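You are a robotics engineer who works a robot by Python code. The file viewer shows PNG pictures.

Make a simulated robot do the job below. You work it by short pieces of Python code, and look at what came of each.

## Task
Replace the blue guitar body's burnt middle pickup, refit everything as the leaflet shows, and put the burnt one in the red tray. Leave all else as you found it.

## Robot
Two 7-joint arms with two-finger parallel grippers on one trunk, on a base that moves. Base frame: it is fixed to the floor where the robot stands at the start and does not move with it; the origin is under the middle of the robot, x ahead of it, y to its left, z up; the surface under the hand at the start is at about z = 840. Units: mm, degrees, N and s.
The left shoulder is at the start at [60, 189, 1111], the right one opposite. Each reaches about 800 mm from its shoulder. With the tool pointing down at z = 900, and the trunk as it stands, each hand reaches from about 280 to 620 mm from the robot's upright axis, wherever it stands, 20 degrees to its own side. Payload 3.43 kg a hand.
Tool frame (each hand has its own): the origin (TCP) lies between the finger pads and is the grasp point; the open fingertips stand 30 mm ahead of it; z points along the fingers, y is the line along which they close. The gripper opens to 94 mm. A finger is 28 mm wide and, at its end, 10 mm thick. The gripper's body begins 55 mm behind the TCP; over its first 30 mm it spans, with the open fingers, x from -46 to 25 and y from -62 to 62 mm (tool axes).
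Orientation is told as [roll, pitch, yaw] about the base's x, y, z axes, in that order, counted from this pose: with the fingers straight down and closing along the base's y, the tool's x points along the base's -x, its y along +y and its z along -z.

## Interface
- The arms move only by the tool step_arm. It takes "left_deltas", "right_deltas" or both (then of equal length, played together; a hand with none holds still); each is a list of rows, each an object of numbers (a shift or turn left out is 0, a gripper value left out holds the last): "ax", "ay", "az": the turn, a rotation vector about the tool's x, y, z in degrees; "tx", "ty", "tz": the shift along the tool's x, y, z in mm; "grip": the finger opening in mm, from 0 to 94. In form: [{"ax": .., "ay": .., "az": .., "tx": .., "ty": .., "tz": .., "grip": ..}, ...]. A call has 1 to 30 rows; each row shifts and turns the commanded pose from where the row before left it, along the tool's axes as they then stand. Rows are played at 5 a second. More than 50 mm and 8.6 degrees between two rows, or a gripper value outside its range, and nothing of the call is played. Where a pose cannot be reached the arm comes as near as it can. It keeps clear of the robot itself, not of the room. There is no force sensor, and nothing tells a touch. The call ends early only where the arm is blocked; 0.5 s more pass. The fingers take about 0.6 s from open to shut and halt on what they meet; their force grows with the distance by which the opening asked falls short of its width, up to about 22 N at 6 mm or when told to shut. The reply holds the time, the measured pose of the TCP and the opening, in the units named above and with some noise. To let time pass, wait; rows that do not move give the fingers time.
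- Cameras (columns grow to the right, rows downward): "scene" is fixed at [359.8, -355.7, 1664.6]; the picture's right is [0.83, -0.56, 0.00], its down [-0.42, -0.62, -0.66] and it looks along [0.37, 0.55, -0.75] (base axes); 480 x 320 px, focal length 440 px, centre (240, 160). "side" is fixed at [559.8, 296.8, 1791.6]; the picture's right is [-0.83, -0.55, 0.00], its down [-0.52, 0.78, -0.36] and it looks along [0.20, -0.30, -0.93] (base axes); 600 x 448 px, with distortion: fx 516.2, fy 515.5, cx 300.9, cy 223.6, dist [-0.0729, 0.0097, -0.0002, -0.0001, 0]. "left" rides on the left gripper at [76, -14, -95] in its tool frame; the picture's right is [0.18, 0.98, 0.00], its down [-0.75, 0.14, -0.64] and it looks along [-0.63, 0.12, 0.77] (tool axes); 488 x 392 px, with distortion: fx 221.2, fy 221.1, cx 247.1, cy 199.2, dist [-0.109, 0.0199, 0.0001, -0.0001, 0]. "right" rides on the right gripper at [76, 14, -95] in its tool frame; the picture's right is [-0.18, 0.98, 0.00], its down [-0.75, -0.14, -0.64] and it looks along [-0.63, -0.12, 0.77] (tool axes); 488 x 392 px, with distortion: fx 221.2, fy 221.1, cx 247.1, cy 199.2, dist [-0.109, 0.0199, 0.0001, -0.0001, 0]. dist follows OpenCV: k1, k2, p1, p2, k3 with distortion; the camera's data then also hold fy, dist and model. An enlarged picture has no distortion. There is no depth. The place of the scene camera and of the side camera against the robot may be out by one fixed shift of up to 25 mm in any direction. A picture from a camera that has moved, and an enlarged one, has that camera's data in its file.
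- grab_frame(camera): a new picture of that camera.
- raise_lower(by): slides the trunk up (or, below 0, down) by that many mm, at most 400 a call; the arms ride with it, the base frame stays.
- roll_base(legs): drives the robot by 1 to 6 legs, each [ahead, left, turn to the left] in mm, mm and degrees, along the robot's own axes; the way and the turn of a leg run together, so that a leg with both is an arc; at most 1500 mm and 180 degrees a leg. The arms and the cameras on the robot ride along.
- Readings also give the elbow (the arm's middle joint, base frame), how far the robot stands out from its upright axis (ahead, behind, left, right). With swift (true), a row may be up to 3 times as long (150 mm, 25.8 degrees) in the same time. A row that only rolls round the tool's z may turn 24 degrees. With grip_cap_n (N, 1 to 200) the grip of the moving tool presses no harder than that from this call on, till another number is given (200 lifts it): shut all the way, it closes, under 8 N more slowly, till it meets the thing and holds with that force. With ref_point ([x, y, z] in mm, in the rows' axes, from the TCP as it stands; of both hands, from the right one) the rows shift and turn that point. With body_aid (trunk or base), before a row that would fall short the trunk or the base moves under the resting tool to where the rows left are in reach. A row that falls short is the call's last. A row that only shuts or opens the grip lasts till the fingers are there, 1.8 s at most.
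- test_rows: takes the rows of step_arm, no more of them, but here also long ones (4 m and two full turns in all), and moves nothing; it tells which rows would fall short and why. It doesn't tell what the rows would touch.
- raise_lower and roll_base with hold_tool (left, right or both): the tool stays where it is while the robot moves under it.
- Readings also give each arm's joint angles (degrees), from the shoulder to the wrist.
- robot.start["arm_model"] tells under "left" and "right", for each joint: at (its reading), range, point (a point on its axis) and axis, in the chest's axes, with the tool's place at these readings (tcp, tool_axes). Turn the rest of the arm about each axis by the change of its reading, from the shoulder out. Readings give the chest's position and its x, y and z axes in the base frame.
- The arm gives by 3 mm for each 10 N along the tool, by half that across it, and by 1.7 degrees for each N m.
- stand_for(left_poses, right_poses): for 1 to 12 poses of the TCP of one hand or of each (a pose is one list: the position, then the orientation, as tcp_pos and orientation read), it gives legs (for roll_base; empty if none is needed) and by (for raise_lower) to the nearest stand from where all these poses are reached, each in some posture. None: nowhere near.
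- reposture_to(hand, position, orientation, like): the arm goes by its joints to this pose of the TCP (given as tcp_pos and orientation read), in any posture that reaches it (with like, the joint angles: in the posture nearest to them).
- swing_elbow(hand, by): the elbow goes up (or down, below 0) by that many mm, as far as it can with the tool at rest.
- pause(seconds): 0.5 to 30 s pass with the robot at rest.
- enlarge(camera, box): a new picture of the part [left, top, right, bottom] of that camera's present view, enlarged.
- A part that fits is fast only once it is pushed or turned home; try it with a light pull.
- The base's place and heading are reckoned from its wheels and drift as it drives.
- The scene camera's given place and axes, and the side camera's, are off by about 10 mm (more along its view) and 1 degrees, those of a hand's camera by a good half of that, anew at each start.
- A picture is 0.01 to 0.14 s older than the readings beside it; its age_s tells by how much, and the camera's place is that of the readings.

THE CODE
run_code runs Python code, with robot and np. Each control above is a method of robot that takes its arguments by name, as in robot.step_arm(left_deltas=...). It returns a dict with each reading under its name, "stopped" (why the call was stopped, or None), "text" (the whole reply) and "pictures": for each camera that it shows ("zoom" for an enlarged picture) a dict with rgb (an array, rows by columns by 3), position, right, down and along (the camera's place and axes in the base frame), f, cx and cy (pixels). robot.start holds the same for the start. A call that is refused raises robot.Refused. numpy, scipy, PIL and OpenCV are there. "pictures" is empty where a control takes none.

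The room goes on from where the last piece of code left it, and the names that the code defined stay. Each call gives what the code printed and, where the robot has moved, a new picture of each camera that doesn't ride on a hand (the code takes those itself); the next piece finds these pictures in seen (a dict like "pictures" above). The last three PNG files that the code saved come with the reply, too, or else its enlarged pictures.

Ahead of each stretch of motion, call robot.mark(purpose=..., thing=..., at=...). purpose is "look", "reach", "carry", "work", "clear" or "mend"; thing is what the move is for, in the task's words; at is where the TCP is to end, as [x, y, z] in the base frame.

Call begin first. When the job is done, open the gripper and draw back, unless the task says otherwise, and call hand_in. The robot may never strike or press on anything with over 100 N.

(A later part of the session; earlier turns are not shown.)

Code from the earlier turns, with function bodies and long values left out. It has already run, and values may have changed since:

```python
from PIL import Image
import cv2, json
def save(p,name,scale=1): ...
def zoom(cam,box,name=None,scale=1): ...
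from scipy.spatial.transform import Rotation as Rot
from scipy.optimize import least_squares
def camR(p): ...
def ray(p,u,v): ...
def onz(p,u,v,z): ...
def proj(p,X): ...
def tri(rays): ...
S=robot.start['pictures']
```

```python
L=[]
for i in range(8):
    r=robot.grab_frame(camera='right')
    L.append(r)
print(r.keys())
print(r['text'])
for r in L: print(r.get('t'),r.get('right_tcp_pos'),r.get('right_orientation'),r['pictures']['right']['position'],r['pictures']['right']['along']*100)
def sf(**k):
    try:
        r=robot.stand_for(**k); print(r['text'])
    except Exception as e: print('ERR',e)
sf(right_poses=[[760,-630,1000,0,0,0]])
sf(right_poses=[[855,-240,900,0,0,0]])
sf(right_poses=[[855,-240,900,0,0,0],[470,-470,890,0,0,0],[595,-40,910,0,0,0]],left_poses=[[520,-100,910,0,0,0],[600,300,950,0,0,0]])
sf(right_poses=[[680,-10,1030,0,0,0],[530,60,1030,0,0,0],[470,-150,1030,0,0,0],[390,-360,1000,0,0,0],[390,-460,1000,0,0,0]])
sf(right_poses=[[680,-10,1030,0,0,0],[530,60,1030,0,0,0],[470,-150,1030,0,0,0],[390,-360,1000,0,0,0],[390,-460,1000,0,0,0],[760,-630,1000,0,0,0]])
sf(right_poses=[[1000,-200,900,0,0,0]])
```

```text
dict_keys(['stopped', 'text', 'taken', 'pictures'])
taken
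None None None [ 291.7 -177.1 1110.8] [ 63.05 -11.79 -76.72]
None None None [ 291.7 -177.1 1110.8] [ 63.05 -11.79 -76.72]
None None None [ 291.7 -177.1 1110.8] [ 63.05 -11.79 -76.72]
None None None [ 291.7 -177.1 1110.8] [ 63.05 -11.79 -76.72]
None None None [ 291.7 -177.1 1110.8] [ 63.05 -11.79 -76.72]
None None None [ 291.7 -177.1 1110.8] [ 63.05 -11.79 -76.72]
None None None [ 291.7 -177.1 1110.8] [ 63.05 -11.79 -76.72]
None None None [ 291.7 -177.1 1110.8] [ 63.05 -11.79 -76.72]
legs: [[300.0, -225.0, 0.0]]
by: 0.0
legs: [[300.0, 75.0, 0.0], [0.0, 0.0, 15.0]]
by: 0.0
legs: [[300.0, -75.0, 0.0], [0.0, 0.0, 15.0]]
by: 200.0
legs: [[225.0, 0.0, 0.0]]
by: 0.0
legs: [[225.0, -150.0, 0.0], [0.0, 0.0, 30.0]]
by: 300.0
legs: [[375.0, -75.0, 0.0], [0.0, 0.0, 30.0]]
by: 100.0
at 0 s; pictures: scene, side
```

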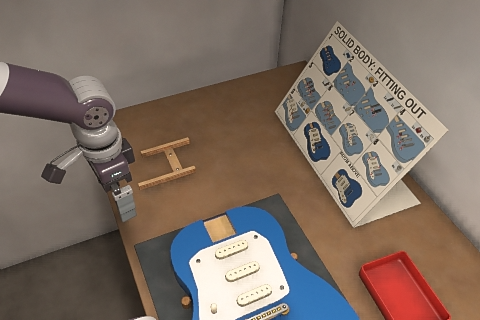

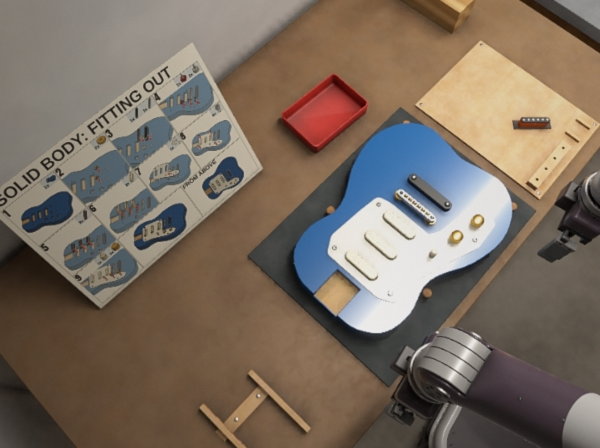

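```python
for z in (0,100,300,600): print(z,onz(S['right'],255,1,z),onz(S['side'],440,440,z))
print('table edge',[onz(S['right'],u,v,840) for u,v in ((0,126),(240,116),(487,119))])
print('table edge',[onz(S['side'],u,v,840) for u,v in ((350,448),(560,195),(600,150))])
print('legs',[onz(S['right'],u,v,0) for u,v in ((146,72),(112,73),(406,72))])
z=zoom('side',[380,280,600,448],'a.png',1.5)
z=zoom('right',[60,0,488,150],'b.png',2)
```

```text
0 [ 210.05 -129.96    0.  ] [144.7 103.9   0. ]
100 [ 217.4  -134.21  100.  ] [167.87 114.67 100.  ]
300 [ 232.1  -142.69  300.  ] [214.21 136.2  300.  ]
600 [ 254.15 -155.42  600.  ] [283.72 168.5  600.  ]
table edge [array([ 320.13, -532.48,  840.  ]), array([ 381.62, -202.76,  840.  ]), array([434.49, 127.94, 840.  ])]
table edge [array([463.18, 290.24, 840.  ]), array([ 352.58, -353.94,  840.  ]), array([ 320.22, -503.16,  840.  ])]
legs [array([ 368.34, -664.66,    0.  ]), array([ 332.84, -826.45,    0.  ]), array([574.33, 531.54,   0.  ])]
at 0 s; pictures: a.png, b.png
```

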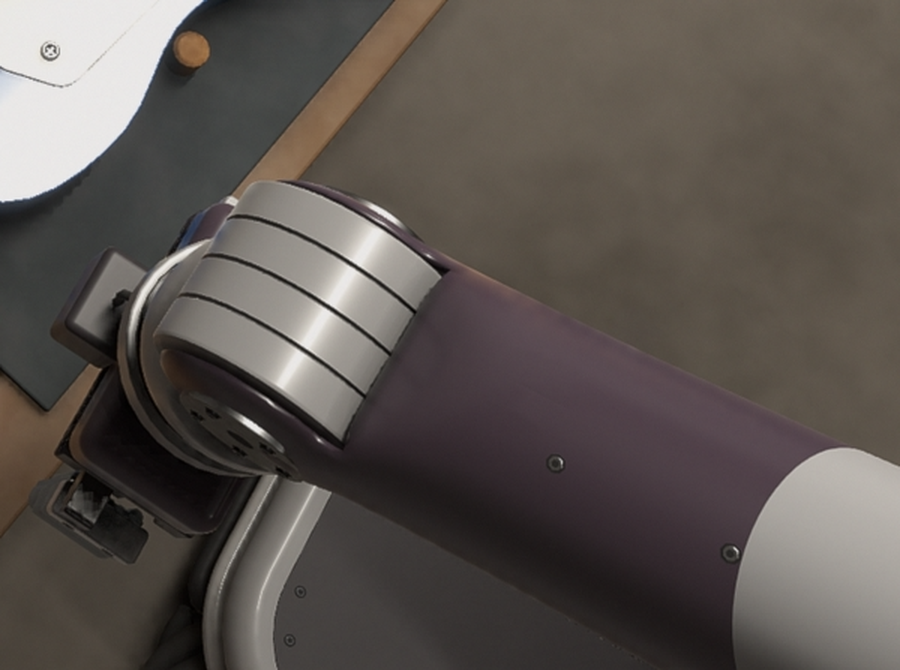

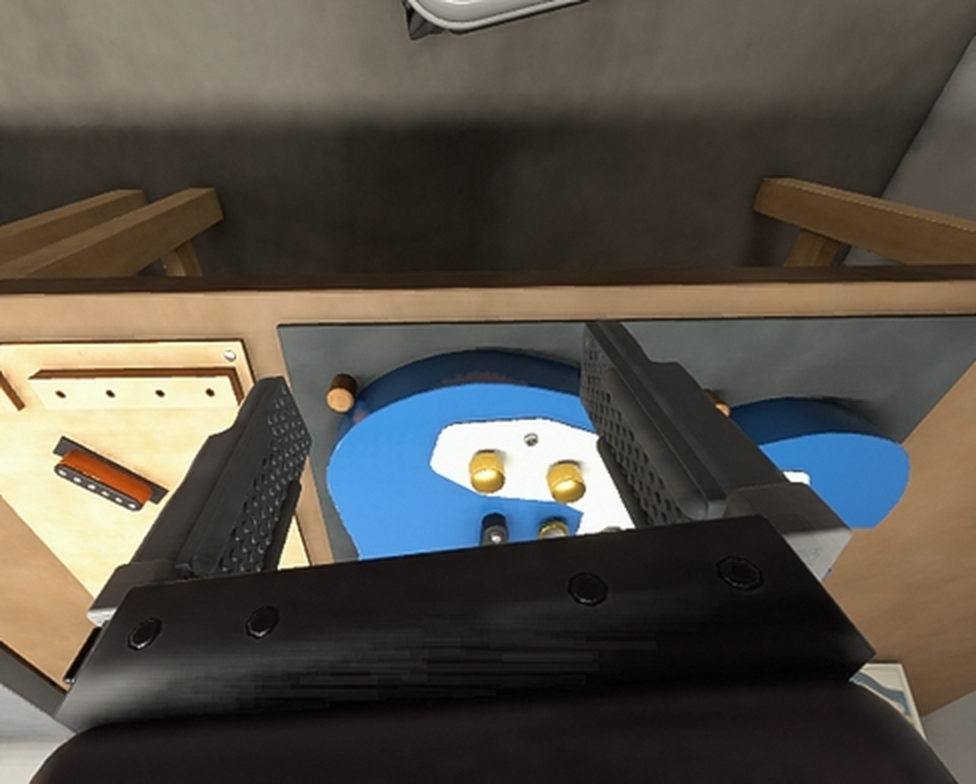

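```python
def tiles(cam,box,w=None,h=None):
    W,H={'side':(600,448),'scene':(480,320)}.get(cam,(488,392))
    w=w or W/6;h=h or H/6
    nx=int(np.ceil((box[2]-box[0])/(w*0.9)));ny=int(np.ceil((box[3]-box[1])/(h*0.9)))
    out=[]
    for u in np.linspace(box[0],max(box[0],box[2]-w),nx):
        for v in np.linspace(box[1],max(box[1],box[3]-h),ny):
            out.append(zoom(cam,[int(u),int(v),int(min(W,u+w)),int(min(H,v+h))]))
    return out
def projN(p,X):
    c=(X-p['position'])@camR(p).T
    zc=np.where(c[...,2]>1,c[...,2],np.nan)
    x=c[...,0]/zc;y=c[...,1]/zc
    if 'dist' in p:
        k1,k2,p1,p2,k3=p['dist'];r2=x*x+y*y;s=1+k1*r2+k2*r2*r2
        x,y=x*s+2*p1*x*y+p2*(r2+2*x*x),y*s+p1*(r2+2*y*y)+2*p2*x*y
    return p['f']*x+p['cx'],p.get('fy',p['f'])*y+p['cy']
def ortho(ps,z,x0,x1,y0,y1,res=4,grid=20,name=None,marks=()):
    # picture: up=+x, left=+y
    xs=x1-(np.arange(int((x1-x0)*res))+.5)/res; ys=y1-(np.arange(int((y1-y0)*res))+.5)/res
    X=np.stack(np.broadcast_arrays(xs[:,None],ys[None,:],float(z)),-1)
    out=np.zeros(X.shape,np.uint8);best=np.zeros(X.shape[:2])
    for p in ps:
        u,v=projN(p,X);u=np.nan_to_num(u,nan=-9);v=np.nan_to_num(v,nan=-9);H,W=p['rgb'].shape[:2]
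        m=np.minimum(np.minimum(u,W-1-u),np.minimum(v,H-1-v))
        im=cv2.remap(np.ascontiguousarray(p['rgb']),u.astype('f4'),v.astype('f4'),cv2.INTER_CUBIC)
        k=m>best;out[k]=im[k];best[k]=m[k]
    raw=out.copy()
    if grid:
        for x in np.arange(np.ceil(x0/grid)*grid,x1,grid):
            r=int((x1-x)*res);cv2.putText(out,str(int(x)),(2,r-2),0,0.4,(255,0,0),1)
            for y in np.arange(np.ceil(y0/grid)*grid,y1,grid):
                c=int((y1-y)*res);cv2.drawMarker(out,(c,r),(255,0,0),0,5,1)
        for y in np.arange(np.ceil(y0/grid)*grid,y1,grid):
            c=int((y1-y)*res);cv2.putText(out,str(int(y)),(c-10,12),0,0.4,(255,0,0),1)
    for m in marks:
        cv2.drawMarker(out,(int((y1-m[1])*res),int((x1-m[0])*res)),(0,255,0),0,14,1)
    if name: save(out,name)
    return raw
T0side=tiles('side',[310,165,510,320]);T0scene=tiles('scene',[180,222,310,320])
print(len(T0side),{k:v for k,v in T0side[0].items() if k!='rgb'})
ortho(T0side,888,430,700,-230,90,3.5,name='a.png')
ortho(T0scene,888,430,700,-230,90,3.5,name='b.png');
```

```text
9 {'position': array([ 559.8,  296.8, 1791.6]), 'right': array([-0.83, -0.55,  0.  ]), 'down': array([-0.52,  0.78, -0.36]), 'along': array([ 0.2 , -0.3 , -0.93]), 'f': 3083.4, 'cx': -54.3, 'cy': 353.2, 'age_s': 0.024}
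at 0 s; pictures: a.png, b.png
```

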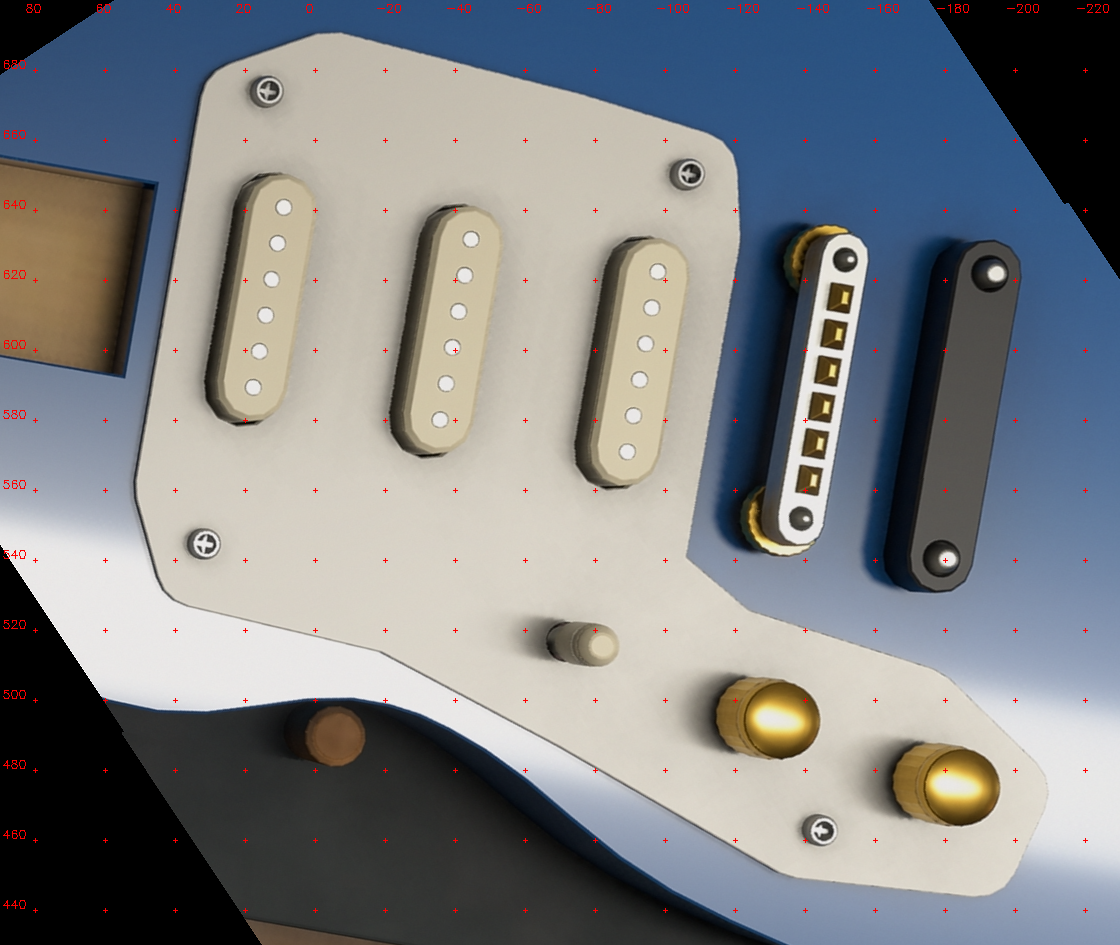

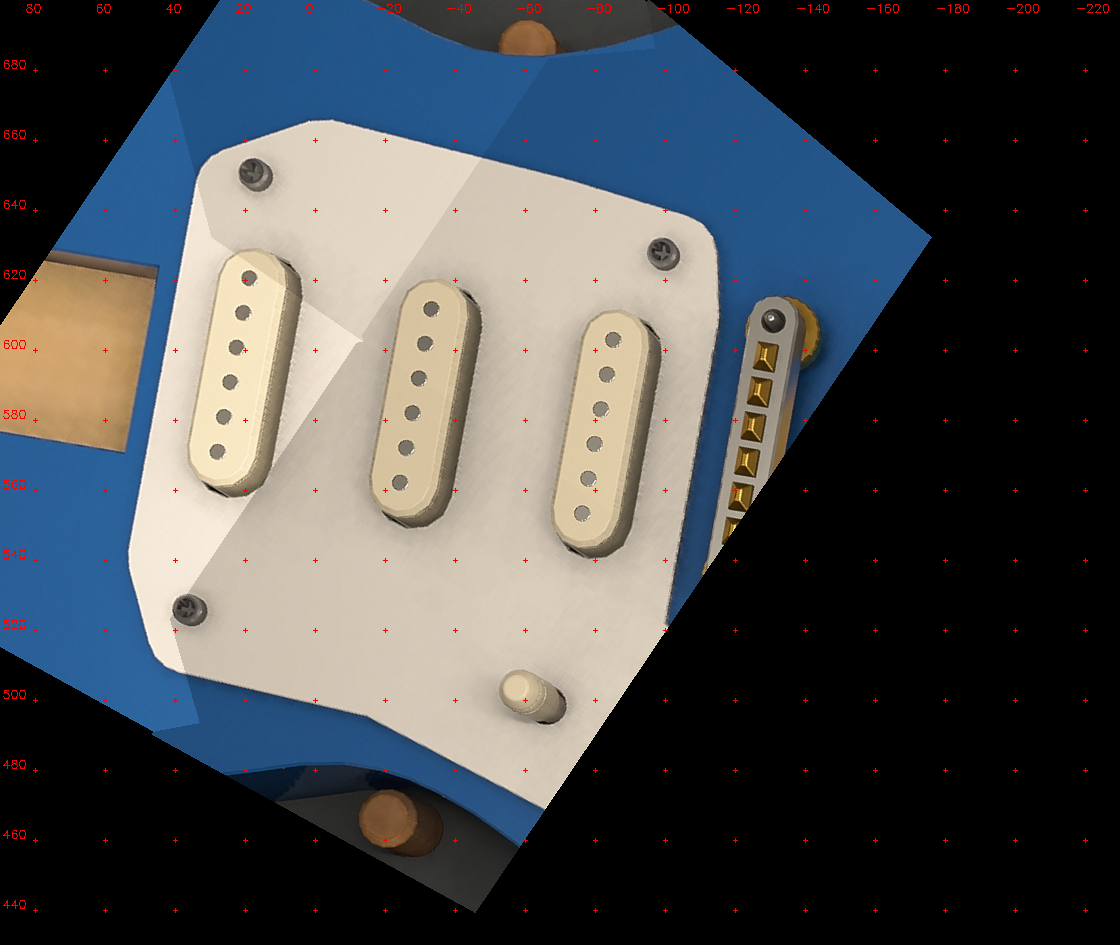

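```python
T0r=tiles('right',[235,160,345,250]);T0rb=tiles('right',[0,135,175,240])
T0l=tiles('left',[0,85,130,215])
T0sideB=tiles('side',[490,95,600,205])
ortho(T0r,888,430,700,-230,90,3.5,name='a.png')
ortho(T0l,888,430,700,-230,90,3.5,name='b.png')
a=ortho(T0rb,850,330,530,-590,-310,3,name='t1.png');b=ortho(T0sideB,850,330,530,-590,-310,3,name='t2.png')
save(np.vstack([np.array(Image.open('t1.png')),np.array(Image.open('t2.png'))]),'c.png')
import os;os.remove('t1.png');os.remove('t2.png')
```

```text
at 0 s; pictures: a.png, b.png, c.png
```

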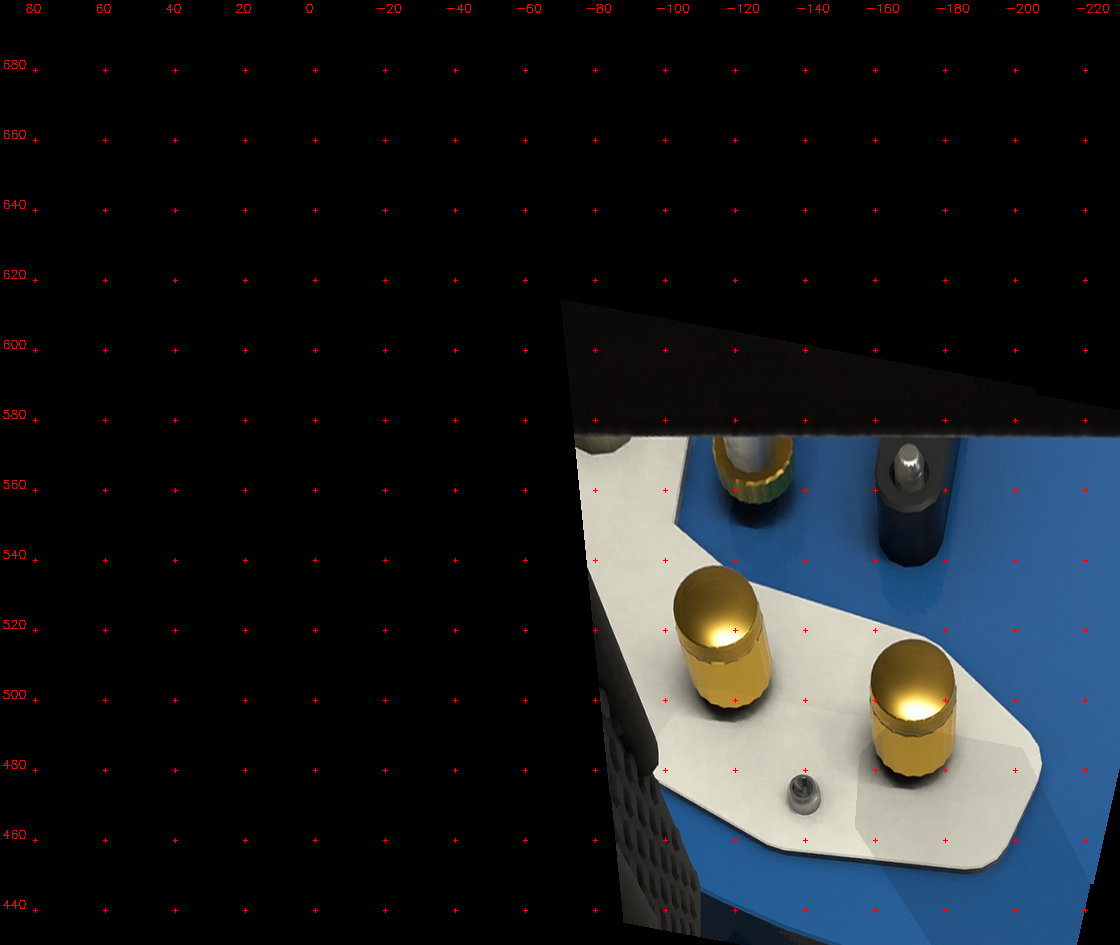

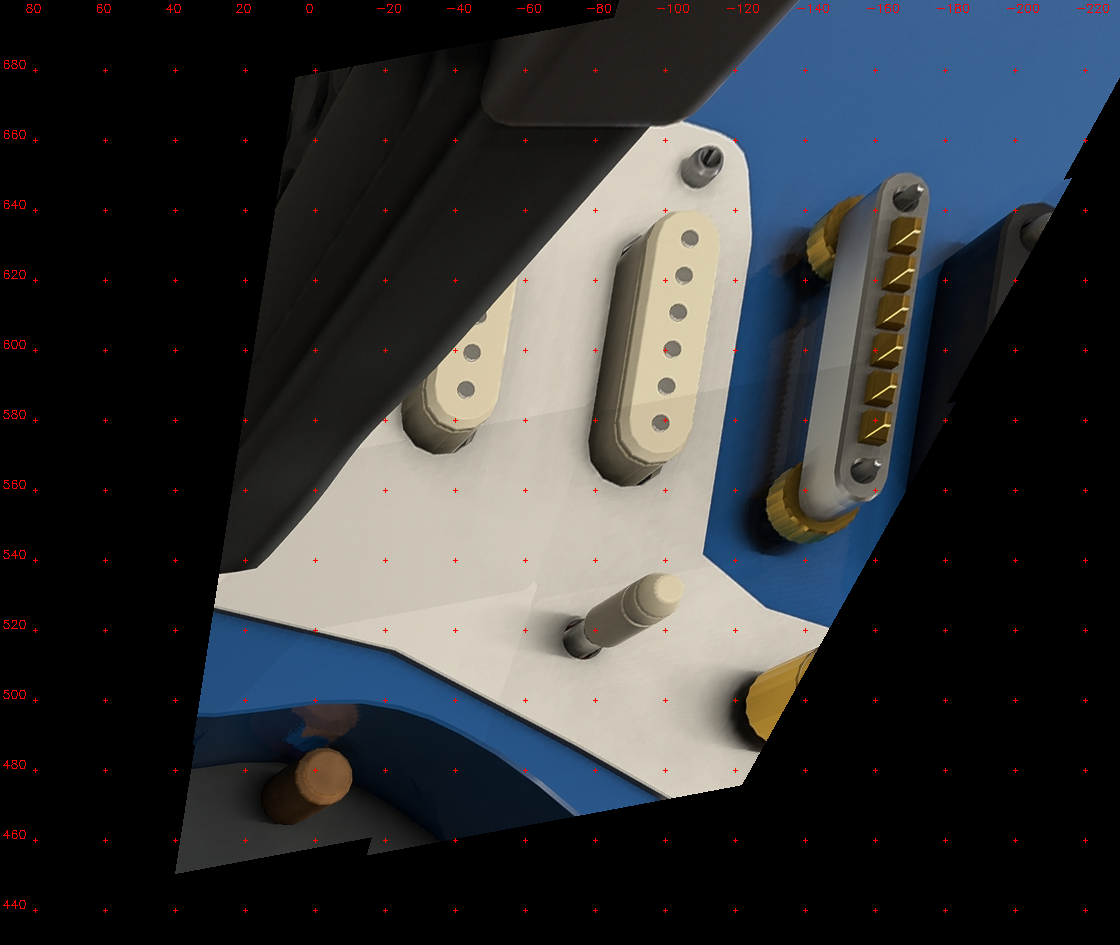

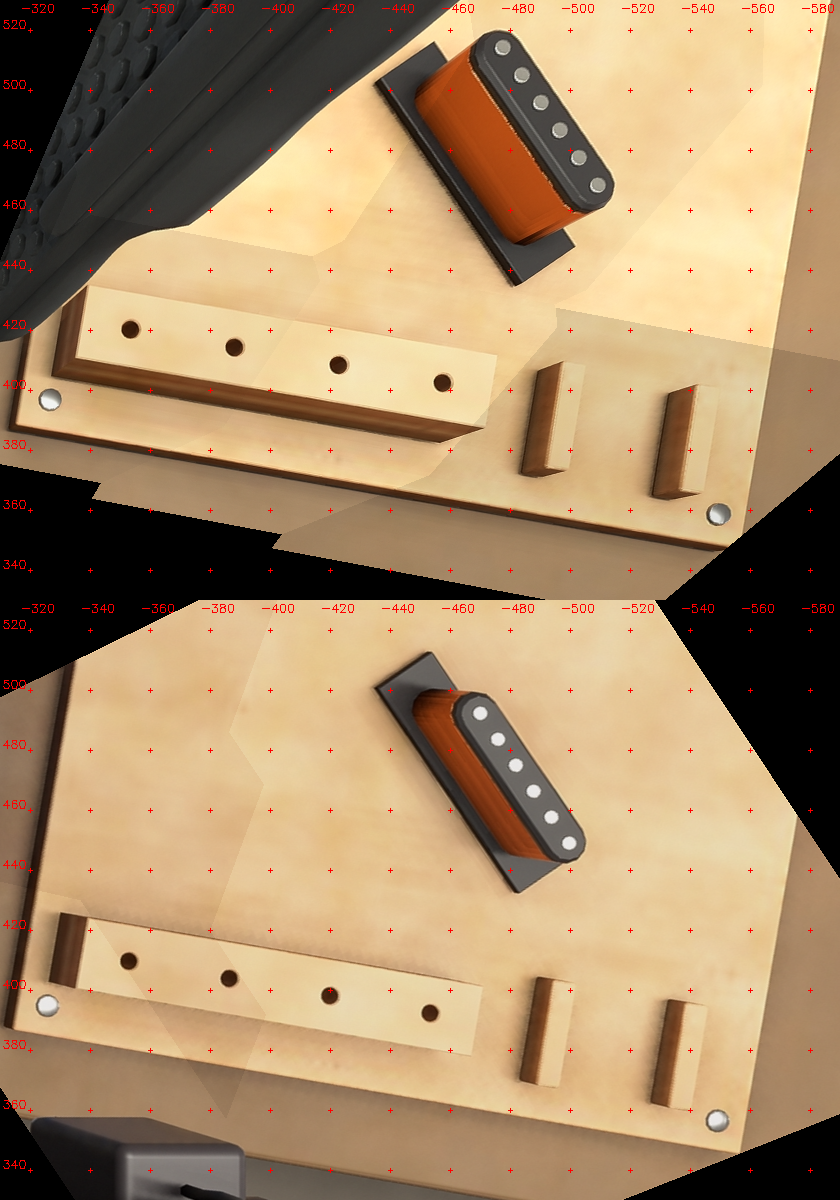

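```python
from scipy import ndimage as ndi
VIEWS={};OBS=[];LM={};STAND=0;EXTRA=[]
def orthoR(R):
    U,_,Vt=np.linalg.svd(R);return U@Vt
def addview(vid,cam,ps,stand=None):
    VIEWS[vid]=dict(cam=cam,pos=np.array(ps[0]['position'],float),R=orthoR(camR(ps[0])),Rraw=camR(ps[0]),stand=STAND if stand is None else stand,ps=ps)
def blob(ps,X,rad,res=12):
    h=rad*2.2
    im=ortho(ps,X[2],X[0]-h,X[0]+h,X[1]-h,X[1]+h,res,grid=0).astype(float)
    n=im.shape[0];yy,xx=np.mgrid[:n,:im.shape[1]];c=(n-1)/2
    d=np.hypot(yy-c,xx-c)/res
    cin=np.median(im[d<rad*0.55],0);cout=np.median(im[(d>rad*1.3)&(d<rad*1.7)],0)
    m=((im-cout)@(cin-cout))/np.sum((cin-cout)**2)>0.5
    m=ndi.binary_fill_holes(ndi.binary_opening(m,iterations=2));lab,k=ndi.label(m);i=lab[int(c),int(c)]
    if i==0: return None
    mm=lab==i;r=np.sqrt(mm.sum()/np.pi)/res
    if not 0.6*rad<r<1.4*rad: return None
    cy,cx=ndi.center_of_mass(mm)
    return np.array([X[0]+h-(cy+.5)/res,X[1]+h-(cx+.5)/res,X[2]]),r
def addobs(vid,name,X,sig=0.3):
    v=VIEWS[vid];c=v['Rraw']@(np.array(X,float)-v['pos'])
    global OBS
    OBS=[o for o in OBS if not(o[0]==vid and o[1]==name)]
    OBS.append((vid,name,c[0]/c[2],c[1]/c[2],sig/np.linalg.norm(c)))
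    LM.setdefault(name,np.array(X,float))
def pick(vid,z,x1,y1,res,pts,rad=None,sig=0.4):
    for n,(c,r) in pts.items():
        X=np.array([x1-(r+.5)/res,y1-(c+.5)/res,z]);s=sig
        if rad:
            b=blob(VIEWS[vid]['ps'],X,rad)
            if b is None: print('no blob',vid,n)
            else: X=b[0];s=0.15
        addobs(vid,n,X,s)
def seq(p,l,i0=1): return {f'{p}{i+i0}':q for i,q in enumerate(l)}
addview('side0','side',T0side+T0sideB);addview('scene0','scene',T0scene);addview('r0','right',T0r+T0rb);addview('l0','left',T0l)
A=(888,700,90,3.5)
pick('side0',*A,{**seq('N',[(284,207),(278,243),(271,279),(265,315),(259,351),(253,387)]),**seq('M',[(471,239),(464,275),(458,311),(452,347),(446,383),(440,419)]),**seq('B',[(657,271),(651,307),(645,343),(639,379),(633,415),(627,451)])},2.3)
pick('side0',*A,dict(SA=(268,91),SB=(690,173),SC=(205,543),SD=(823,830),G1=(687,557),G2=(751,610),G3=(380,651),TIP=(599,645),K1=(782,718),K2=(962,786),NP1=(158,183),NP2=(126,377),PEG=(335,736)))
pick('scene0',*A,{**seq('N',[(249,278),(243,313),(236,347),(230,382),(223,416),(217,451)]),**seq('M',[(431,309),(425,343),(418,378),(412,413),(406,447),(400,482)]),**seq('B',[(613,339),(607,374),(600,409),(594,443),(588,478),(582,513)])},2.3)
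pick('scene0',*A,dict(SA=(252,172),SB=(661,251),SC=(186,607),G3=(367,716),TIP=(516,688),NP1=(160,266),NP2=(126,452),PEG=(388,818)))
pick('r0',*A,dict(G1=(675,523),SD=(803,786),K1=(716,606),K2=(913,680)),sig=0.6)
pick('l0',*A,{**seq('B',[(690,238),(684,275),(678,312),(672,349),(666,386),(660,423)]),'M5':(472,352),'M6':(466,389)},2.3)
pick('l0',*A,dict(SB=(710,158),G1=(703,554),G2=(766,607),G3=(396,650),TIP=(668,589),PEG=(325,776)))
B=(850,530,-310,3)
pick('r0',*B,seq('H',[(130,329),(234,347),(338,365),(442,382)]),3);pick('side0',*B,seq('H',[(128,360),(229,378),(329,395),(430,413)]),3)
pick('r0',*B,seq('P',[(503,47),(522,74),(541,102),(560,130),(579,157),(598,185)]),2.4);pick('side0',*B,seq('P',[(480,113),(498,139),(516,165),(533,191),(551,217),(569,243)]),2.4)
pick('r0',*B,dict(NL1=(50,399),NL2=(718,514),PB1=(374,82),PB2=(516,286),PB3=(435,42)));pick('side0',*B,dict(NL1=(47,405),NL2=(716,520),PB1=(374,87),PB2=(517,293),PB3=(430,52)))
CAM={c:np.zeros(6) for c in('side','scene','left','right')};ST={0:np.zeros(3)};STC={0:np.zeros(3)};VN={}
LEVEL=[[f'{p}{i}' for p in 'NMB' for i in range(1,7)],['SA','SB','SC','SD'],['G1','G2','G3'],['H1','H2','H3','H4'],[f'P{i}' for i in range(1,7)],['K1','K2'],['NL1','NL2'],['NP1','NP2']]
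def Rz(a): return Rot.from_euler('z',a,degrees=True).as_matrix()
def s2w(X,k,st=None):
    s=(st or ST)[k];return (np.array(X,float)-STC[k])@Rz(s[2]).T+STC[k]+[s[0],s[1],0]
def w2s(X,k=None):
    k=STAND if k is None else k
    s=ST[k];return (np.array(X,float)-STC[k]-[s[0],s[1],0])@Rz(s[2])+STC[k]
def truepose(v,cam=None,st=None,vn=None):
    e=(cam or CAM)[v['cam']]
    if vn is not None: e=e+vn
    pos=v['pos']+v['R'].T@e[:3];R=Rot.from_rotvec(e[3:],degrees=True).as_matrix().T@v['R']
    if v['cam'] in('left','right'):
        k=v['stand'];pos=s2w(pos,k,st);R=R@Rz((st or ST)[k][2]).T
    return pos,R
VSIG=np.array([.15,.15,.15,.04,.04,.04])
def BA(verbose=True):
    from collections import Counter
    cnt=Counter(o[1] for o in OBS);lv={n for g in LEVEL for n in g}
    names=[n for n in LM if cnt[n]>=2 or (cnt[n]==1 and n in lv)];cams=list(CAM);sts=[k for k in ST if k]
    vids=[v for v in VIEWS if VIEWS[v]['cam'] in('left','right') and any(o[0]==v for o in OBS)]
    ni={n:i for i,n in enumerate(names)};ob=[o for o in OBS if o[1] in ni]
    byv={}
    for o in ob: byv.setdefault(o[0],[]).append(o)
    byv={v:(np.array([ni[o[1]] for o in l]),np.array([o[2:] for o in l]),l) for v,l in byv.items()}
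    x0=np.concatenate([CAM[c] for c in cams]+[ST[k] for k in sts]+[VN.get(v,np.zeros(6)) for v in vids]+[LM[n] for n in names])
    def un(x):
        cam={c:x[6*i:6*i+6] for i,c in enumerate(cams)};j=24
        st={0:np.zeros(3)}
        for k in sts: st[k]=x[j:j+3];j+=3
        vn={}
        for v in vids: vn[v]=x[j:j+6];j+=6
        return cam,st,vn,x[j:].reshape(-1,3)
    def f(x):
        cam,st,vn,P=un(x);r=[]
        for v,(ii,a,_) in byv.items():
            pos,R=truepose(VIEWS[v],cam,st,vn.get(v));c=(P[ii]-pos)@R.T
            r.append(((c[:,:2]/c[:,2:]-a[:,:2])/a[:,2:]).ravel())
        for c in cams: r.append(cam[c]/(np.array([3,3,3,.5,.5,.5]) if c in('left','right') else np.array([15,15,20,.8,.8,.8])))
        for k in sts: r.append(st[k]/[10,10,1.5])
        for v in vids: r.append(vn[v]/VSIG)
        for g in LEVEL:
            ii=[ni[n] for n in g if n in ni]
            if len(ii)>1: r.append((P[ii,2]-P[ii,2].mean())/0.15)
        for e in EXTRA: r.append(np.atleast_1d(e(cam,st,lambda n:P[ni[n]])))
        return np.concatenate(r)
    s=least_squares(f,x0,loss='soft_l1',f_scale=2,max_nfev=15)
    cam,st,vn,P=un(s.x);CAM.update(cam);ST.update(st);VN.update(vn)
    for n in names: LM[n]=P[ni[n]].copy()
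    r=f(s.x);j=0
    try: C=np.linalg.inv(s.jac.T@s.jac);sd=np.sqrt(np.diag(C))
    except: sd=np.zeros(len(x0))
    global LMSD
    LMSD=dict(zip(names,un(sd)[3]))
    for v,(ii,a,l) in byv.items():
        rr=r[j:j+2*len(ii)].reshape(-1,2);j+=2*len(ii)
        bad=[(o[1],q.round(1).tolist()) for o,q in zip(l,rr) if np.abs(q).max()>3]
        if verbose or bad: print(v,len(ii),'rms %.2f'%np.sqrt((rr**2).mean()),bad,vn.get(v,''))
    if verbose:
        for i,c in enumerate(cams): print(c,CAM[c],'+-',sd[6*i:6*i+6])
        print({k:v for k,v in ST.items()})
import time;t=time.time();BA();print(time.time()-t)
for n in LM: print(n,LM[n],LMSD.get(n))
```

```text
side0 46 rms 26.15 [('N1', [1.6, -6.0]), ('N2', [0.7, -5.0]), ('N3', [-0.2, -4.0]), ('N4', [-1.1, -3.0]), ('M1', [6.6, -1.4]), ('M2', [5.7, -0.4]), ('M3', [4.7, 0.7]), ('M4', [3.8, 1.7]), ('M6', [1.9, 3.6]), ('B1', [11.5, 3.3]), ('B2', [10.5, 4.3]), ('B3', [9.8, 5.3]), ('B4', [9.0, 6.3]), ('B5', [8.1, 7.3]), ('B6', [7.2, 8.4]), ('SA', [1.3, -3.8]), ('SB', [5.5, 0.3]), ('SD', [2.3, 9.6]), ('G1', [2.7, 5.0]), ('G2', [3.1, 6.1]), ('G3', [-1.7, 3.8]), ('TIP', [1.0, 5.4]), ('K1', [2.6, 7.8]), ('K2', [4.4, 10.1]), ('NP1', [-0.6, -3.5]), ('PEG', [-3.0, 4.6]), ('H1', [-42.3, 4.6]), ('H2', [-34.1, 2.2]), ('H3', [-26.2, -0.3]), ('H4', [-17.9, -3.1]), ('P1', [-74.7, -73.8]), ('P2', [-70.6, -73.0]), ('P3', [-66.4, -72.0]), ('P4', [-62.0, -70.8]), ('P5', [-57.6, -69.9]), ('P6', [-53.4, -68.8]), ('NL1', [4.5, 12.8]), ('NL2', [14.5, 22.3]), ('PB1', [12.1, 13.1]), ('PB2', [10.7, 17.7]), ('PB3', [11.2, 7.5])] 
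scene0 26 rms 13.65 [('N1', [-1.8, -9.9]), ('N2', [-3.8, -8.8]), ('N3', [-4.8, -6.7]), ('N4', [-5.8, -5.1]), ('N5', [-7.7, -4.0]), ('N6', [-9.1, -2.7]), ('M1', [5.0, -2.1]), ('M2', [3.4, -0.7]), ('M5', [-1.3, 3.6]), ('M6', [-2.9, 4.9]), ('B1', [11.9, 5.7]), ('B2', [10.2, 7.6]), ('B3', [8.9, 9.6]), ('B4', [7.5, 11.1]), ('B5', [6.1, 12.8]), ('B6', [4.4, 14.2]), ('SA', [-3.3, -16.9]), ('SB', [2.6, -11.0]), ('SC', [-9.7, -10.5]), ('G3', [-9.7, -14.9]), ('TIP', [5.3, 36.2]), ('NP1', [-8.9, -26.8]), ('NP2', [-11.3, -23.9]), ('PEG', [-22.7, -60.9])] 
r0 19 rms 11.66 [('G1', [-5.5, -10.6]), ('SD', [-10.7, -15.3]), ('K1', [-34.4, -36.9]), ('K2', [-29.9, -35.1])] [-0.   -0.01  0.01  0.01 -0.   -0.02]
l0 14 rms 15.37 [('B1', [-3.1, -7.3]), ('B2', [-1.1, -7.8]), ('B3', [0.4, -8.9]), ('B4', [2.2, -9.2]), ('B5', [4.7, -9.1]), ('B6', [7.2, -10.3]), ('M5', [-1.0, -13.4]), ('M6', [0.8, -13.7]), ('SB', [-8.0, 12.0]), ('G1', [-6.1, 16.4]), ('G2', [-9.0, 16.6]), ('G3', [0.4, 14.1]), ('TIP', [32.5, -31.2]), ('PEG', [-13.9, 48.9])] [ 0.03 -0.06  0.03  0.24  0.25  0.21]
side [ 0.03  0.02  0.01 -0.16 -0.08 -1.11] +- [ 9.86  9.74 10.42  0.55  0.53  0.5 ]
scene [ 0.1  -0.   -0.02  0.07  1.39 -0.35] +- [9.98 9.22 9.63 0.57 0.65 0.51]
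left [ 0.03 -0.06  0.04  0.3   0.37  0.28] +- [2.74 2.73 2.75 0.47 0.43 0.44]
right [-0.01 -0.01  0.01  0.02 -0.   -0.03] +- [2.82 2.69 2.77 0.45 0.44 0.45]
{0: array([0., 0., 0.])}
0.8339388370513916
N1 [640.73   8.85 887.99] [5.16 3.38 5.87]
N2 [630.41  10.65 887.99] [5.06 3.34 5.87]
N3 [620.12  12.33 887.99] [4.97 3.29 5.87]
N4 [609.87  14.02 887.99] [4.87 3.24 5.87]
N5 [599.56  15.82 887.99] [4.78 3.19 5.87]
N6 [589.28  17.57 888.  ] [4.69 3.14 5.87]
M1 [631.56 -44.6  887.99] [5.02 3.51 5.87]
M2 [621.27 -42.81 888.  ] [4.91 3.45 5.87]
M3 [610.96 -41.05 888.  ] [4.8  3.4  5.87]
M4 [600.71 -39.27 888.  ] [4.7  3.36 5.87]
M5 [590.37 -37.53 888.02] [4.61 3.28 5.87]
M6 [580.07 -35.76 888.03] [4.52 3.25 5.87]
B1 [622.36 -97.92 888.01] [4.95 3.8  5.87]
B2 [612.03 -96.19 888.02] [4.83 3.76 5.87]
B3 [601.75 -94.51 888.02] [4.71 3.74 5.87]
B4 [591.47 -92.78 888.03] [4.59 3.72 5.87]
B5 [581.24 -91.04 888.03] [4.47 3.69 5.87]
B6 [570.9  -89.29 888.03] [4.37 3.66 5.87]
SA [673.86  13.29 888.  ] [5.53 3.64 6.23]
SB [ 650.43 -107.28  887.99] [5.27 4.17 6.23]
SC [544.71  31.28 888.  ] [4.45 3.11 6.23]
SD [ 462.73 -145.29  888.  ] [4.15 4.93 6.23]
G1 [ 540.71 -106.43  888.  ] [4.23 3.53 5.2 ]
G2 [ 525.57 -124.72  887.99] [4.23 3.97 5.2 ]
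G3 [513.85 -18.73 888.  ] [4.2  2.96 5.2 ]
TIP [515.58 -81.29 888.01] [ 4.21  5.01 12.35]
K1 [ 494.72 -133.57  888.  ] [ 4.74 14.63 29.93]
K2 [ 475.3 -185.   888. ] [ 5.33 16.5  29.93]
NP1 [647.57  44.71 888.  ] [ 5.45  4.66 13.07]
NP2 [592.14  53.85 888.  ] [ 4.88  4.46 13.07]
PEG [489.57  -5.84 887.98] [ 4.72 10.19 28.5 ]
H1 [ 420.09 -353.46  850.  ] [4.21 6.14 8.37]
H2 [ 414.14 -388.11  850.  ] [4.08 6.92 8.37]
H3 [ 408.24 -422.81  850.  ] [3.99 7.69 8.36]
H4 [ 402.3  -457.49  850.  ] [3.96 8.49 8.37]
P1 [ 514.07 -477.6   850.  ] [11.31 16.07 14.03]
P2 [ 504.92 -483.94  850.  ] [10.87 16.37 14.03]
P3 [ 495.75 -490.28  850.  ] [10.43 16.66 14.03]
P4 [ 486.54 -496.6   850.  ] [ 9.99 16.96 14.03]
P5 [ 477.38 -502.95  850.  ] [ 9.56 17.26 14.03]
P6 [ 468.2  -509.27  850.  ] [ 9.14 17.55 14.03]
NL1 [ 396.84 -326.84  850.  ] [3.62 5.21 7.27]
NL2 [ 358.5 -549.5  850. ] [4.18 9.99 7.28]
PB1 [ 502.51 -434.84  850.  ] [6.86 9.48 9.34]
PB2 [ 434.51 -482.17  850.  ] [ 6.22 13.38 11.68]
PB3 [ 515.84 -455.17  850.  ] [5.56 8.23 7.82]
at 0 s; pictures: none, as the robot has not moved
```

```python
import types
def gn(f,x0,iters=8,robust=True,eps=1e-4,**k):
    x=np.array(x0,float)
    for it in range(iters):
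        r=f(x);J=np.empty((len(r),len(x)))
        for i in range(len(x)):
            xx=x.copy();xx[i]+=eps;J[:,i]=(f(xx)-r)/eps
        w=1/np.sqrt(np.maximum(1,np.abs(r)/2)) if (robust and it>=2) else np.ones(len(r))
        Jw=J*w[:,None]
        dx=np.linalg.solve(Jw.T@Jw+1e-6*np.eye(len(x)),-Jw.T@(r*w));x+=dx
        if np.abs(dx).max()<3e-3 and it>=2: break
    return types.SimpleNamespace(x=x,jac=Jw,fun=f(x))
least_squares=gn
t=time.time();BA();print(time.time()-t)
for n in LM: print(n,LM[n],LMSD.get(n))
```

```text
side0 46 rms 0.36 [] 
scene0 26 rms 0.19 [] 
r0 19 rms 0.26 [] [ 0. -0. -0. -0.  0. -0.]
l0 14 rms 0.29 [] [-0.  0.  0. -0. -0. -0.]
side [ 3.18 -0.6   9.87 -0.01  0.04 -0.14] +- [5.66 4.78 7.7  0.24 0.27 0.28]
scene [ -0.78  -7.85 -10.99   0.47   1.03  -0.81] +- [5.05 4.99 6.88 0.25 0.31 0.25]
left [-0.42  0.09  1.61 -0.55 -0.27 -0.24] +- [2.66 2.32 2.32 0.21 0.23 0.24]
right [ 0.07 -0.26 -1.5  -0.12  0.23 -0.04] +- [2.75 2.3  2.33 0.25 0.24 0.24]
{0: array([0., 0., 0.])}
0.40061163902282715
N1 [637.18  12.38 907.41] [3.85 2.6  3.39]
N2 [627.21  14.07 907.4 ] [3.76 2.58 3.39]
N3 [617.23  15.75 907.44] [3.67 2.55 3.39]
N4 [607.28  17.41 907.46] [3.59 2.53 3.39]
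N5 [597.31  19.11 907.45] [3.5  2.51 3.39]
N6 [587.34  20.8  907.45] [3.42 2.49 3.39]
M1 [628.39 -39.44 907.4 ] [3.76 2.59 3.39]
M2 [618.43 -37.73 907.41] [3.67 2.57 3.39]
M3 [608.45 -36.05 907.41] [3.59 2.54 3.39]
M4 [598.5  -34.33 907.42] [3.5  2.51 3.39]
M5 [588.52 -32.6  907.4 ] [3.42 2.48 3.38]
M6 [578.55 -30.92 907.42] [3.33 2.46 3.38]
B1 [619.55 -91.22 907.4 ] [3.69 2.7  3.39]
B2 [609.55 -89.54 907.4 ] [3.61 2.67 3.39]
B3 [599.62 -87.86 907.42] [3.52 2.64 3.39]
B4 [589.66 -86.17 907.42] [3.44 2.61 3.39]
B5 [579.73 -84.5  907.43] [3.35 2.59 3.38]
B6 [569.76 -82.81 907.46] [3.27 2.56 3.38]
SA [669.97  14.73 901.47] [4.16 2.71 3.44]
SB [ 647.24 -102.99  901.5 ] [3.96 2.83 3.44]
SC [544.1   32.13 901.49] [3.09 2.43 3.44]
SD [ 464.46 -140.32  901.5 ] [2.63 2.66 3.44]
G1 [ 540.46 -103.94  897.71] [3.07 2.61 3.48]
G2 [ 525.79 -121.42  897.71] [2.98 2.67 3.48]
G3 [513.61 -18.35 897.73] [2.85 2.32 3.48]
TIP [516.68 -69.86 921.78] [2.86 2.43 3.28]
K1 [ 496.72 -121.19  917.36] [2.79 2.6  3.31]
K2 [ 478.21 -170.53  917.36] [2.73 2.84 3.31]
NP1 [644.85  43.75 895.51] [3.95 2.69 3.51]
NP2 [590.52  52.75 895.53] [3.48 2.57 3.51]
PEG [488.   -13.97 872.81] [2.71 2.3  3.71]
H1 [ 413.03 -342.53  865.32] [2.83 4.17 3.79]
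H2 [ 407.47 -375.2   865.32] [2.91 4.48 3.79]
H3 [ 401.94 -407.89  865.33] [3.   4.81 3.8 ]
H4 [ 396.37 -440.52  865.35] [3.09 5.14 3.8 ]
P1 [ 494.48 -449.28  874.24] [3.44 5.22 3.78]
P2 [ 486.13 -455.02  874.24] [3.42 5.27 3.77]
P3 [ 477.78 -460.79  874.24] [3.39 5.33 3.77]
P4 [ 469.41 -466.56  874.22] [3.38 5.38 3.77]
P5 [ 461.07 -472.31  874.22] [3.36 5.44 3.77]
P6 [ 452.72 -478.06  874.22] [3.35 5.5  3.77]
NL1 [ 396.3  -324.91  852.14] [2.77 4.02 3.98]
NL2 [ 358.69 -545.78  852.14] [3.45 6.34 3.98]
PB1 [ 501.38 -431.7   852.77] [3.45 5.1  4.  ]
PB2 [ 433.76 -478.6   852.92] [3.32 5.57 4.01]
PB3 [ 512.95 -449.36  854.57] [3.56 5.28 4.  ]
at 0 s; pictures: none, as the robot has not moved
```

```python
R0=np.diag([-1.,1,-1])
def Rof(o): return Rot.from_euler('xyz',o,degrees=True).as_matrix()@R0
def oof(R): return Rot.from_matrix(R@R0).as_euler('xyz',degrees=True)
st=robot.start
for h in('left','right'):
    Rt=Rof(st[h+'_orientation']);p=S[h]
    print(h,Rt.T@(p['position']-st[h+'_tcp_pos']));print((camR(p)@Rt*100))
    print(repr(camR(p)*100))
zr1=zoom('right',[135,150,215,215]);zr2=zoom('right',[310,120,390,185])
zl1=zoom('left',[115,112,195,177]);zl2=zoom('left',[290,145,370,210])
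def grid2(ims,name,sc=1):
    ims=[i['rgb'] if isinstance(i,dict) else i for i in ims]
    while len(ims)%2: ims.append(np.zeros_like(ims[0]))
    save(np.vstack([np.hstack(ims[i:i+2]) for i in range(0,len(ims),2)]),name,sc)
def gam(im,g=0.6): return (255*(im/255.)**g).astype(np.uint8)
def ovf(z,h,w):
    im=gam(z['rgb']).copy();Rt=Rof([0,0,0]);T=np.array(st[h+'_tcp_pos'])
    for s in(-1,1):
        pts=[proj(z,T+Rt@np.array([x,s*y,30])) for x,y in((14,w/2),(-14,w/2),(-14,w/2+10),(14,w/2+10))]
        cv2.polylines(im,[np.int32(pts)],True,(255,0,0),1)
    return im
grid2([ovf(zr1,'right',94),ovf(zr2,'right',94),ovf(zl1,'left',94),ovf(zl2,'left',94)],'a.png',1.3)
grid2([gam(zoom('side',[530,205,600,270])['rgb']),gam(zoom('side',[380,380,450,432])['rgb'])],'b.png')
save(gam(zoom('scene',[90,170,160,230])['rgb']),'c.png',2)
```

```text
left [ 76.1 -14.5 -94.6]
[[ 18.41  98.29  -0.04]
 [-75.32  14.08 -64.26]
 [-63.15  11.87  76.62]]
array([[-18.41,  98.29,   0.04],
       [ 75.32,  14.08,  64.26],
       [ 63.15,  11.87, -76.62]])
right [ 76.51  13.53 -94.93]
[[-18.57  98.26  -0.07]
 [-75.16 -14.25 -64.41]
 [-63.3  -11.9   76.5 ]]
array([[ 18.4 ,  98.29,   0.01],
       [ 75.41, -14.12,  64.15],
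       [ 63.05, -11.79, -76.72]])
at 0 s; pictures: a.png, b.png, c.png
```

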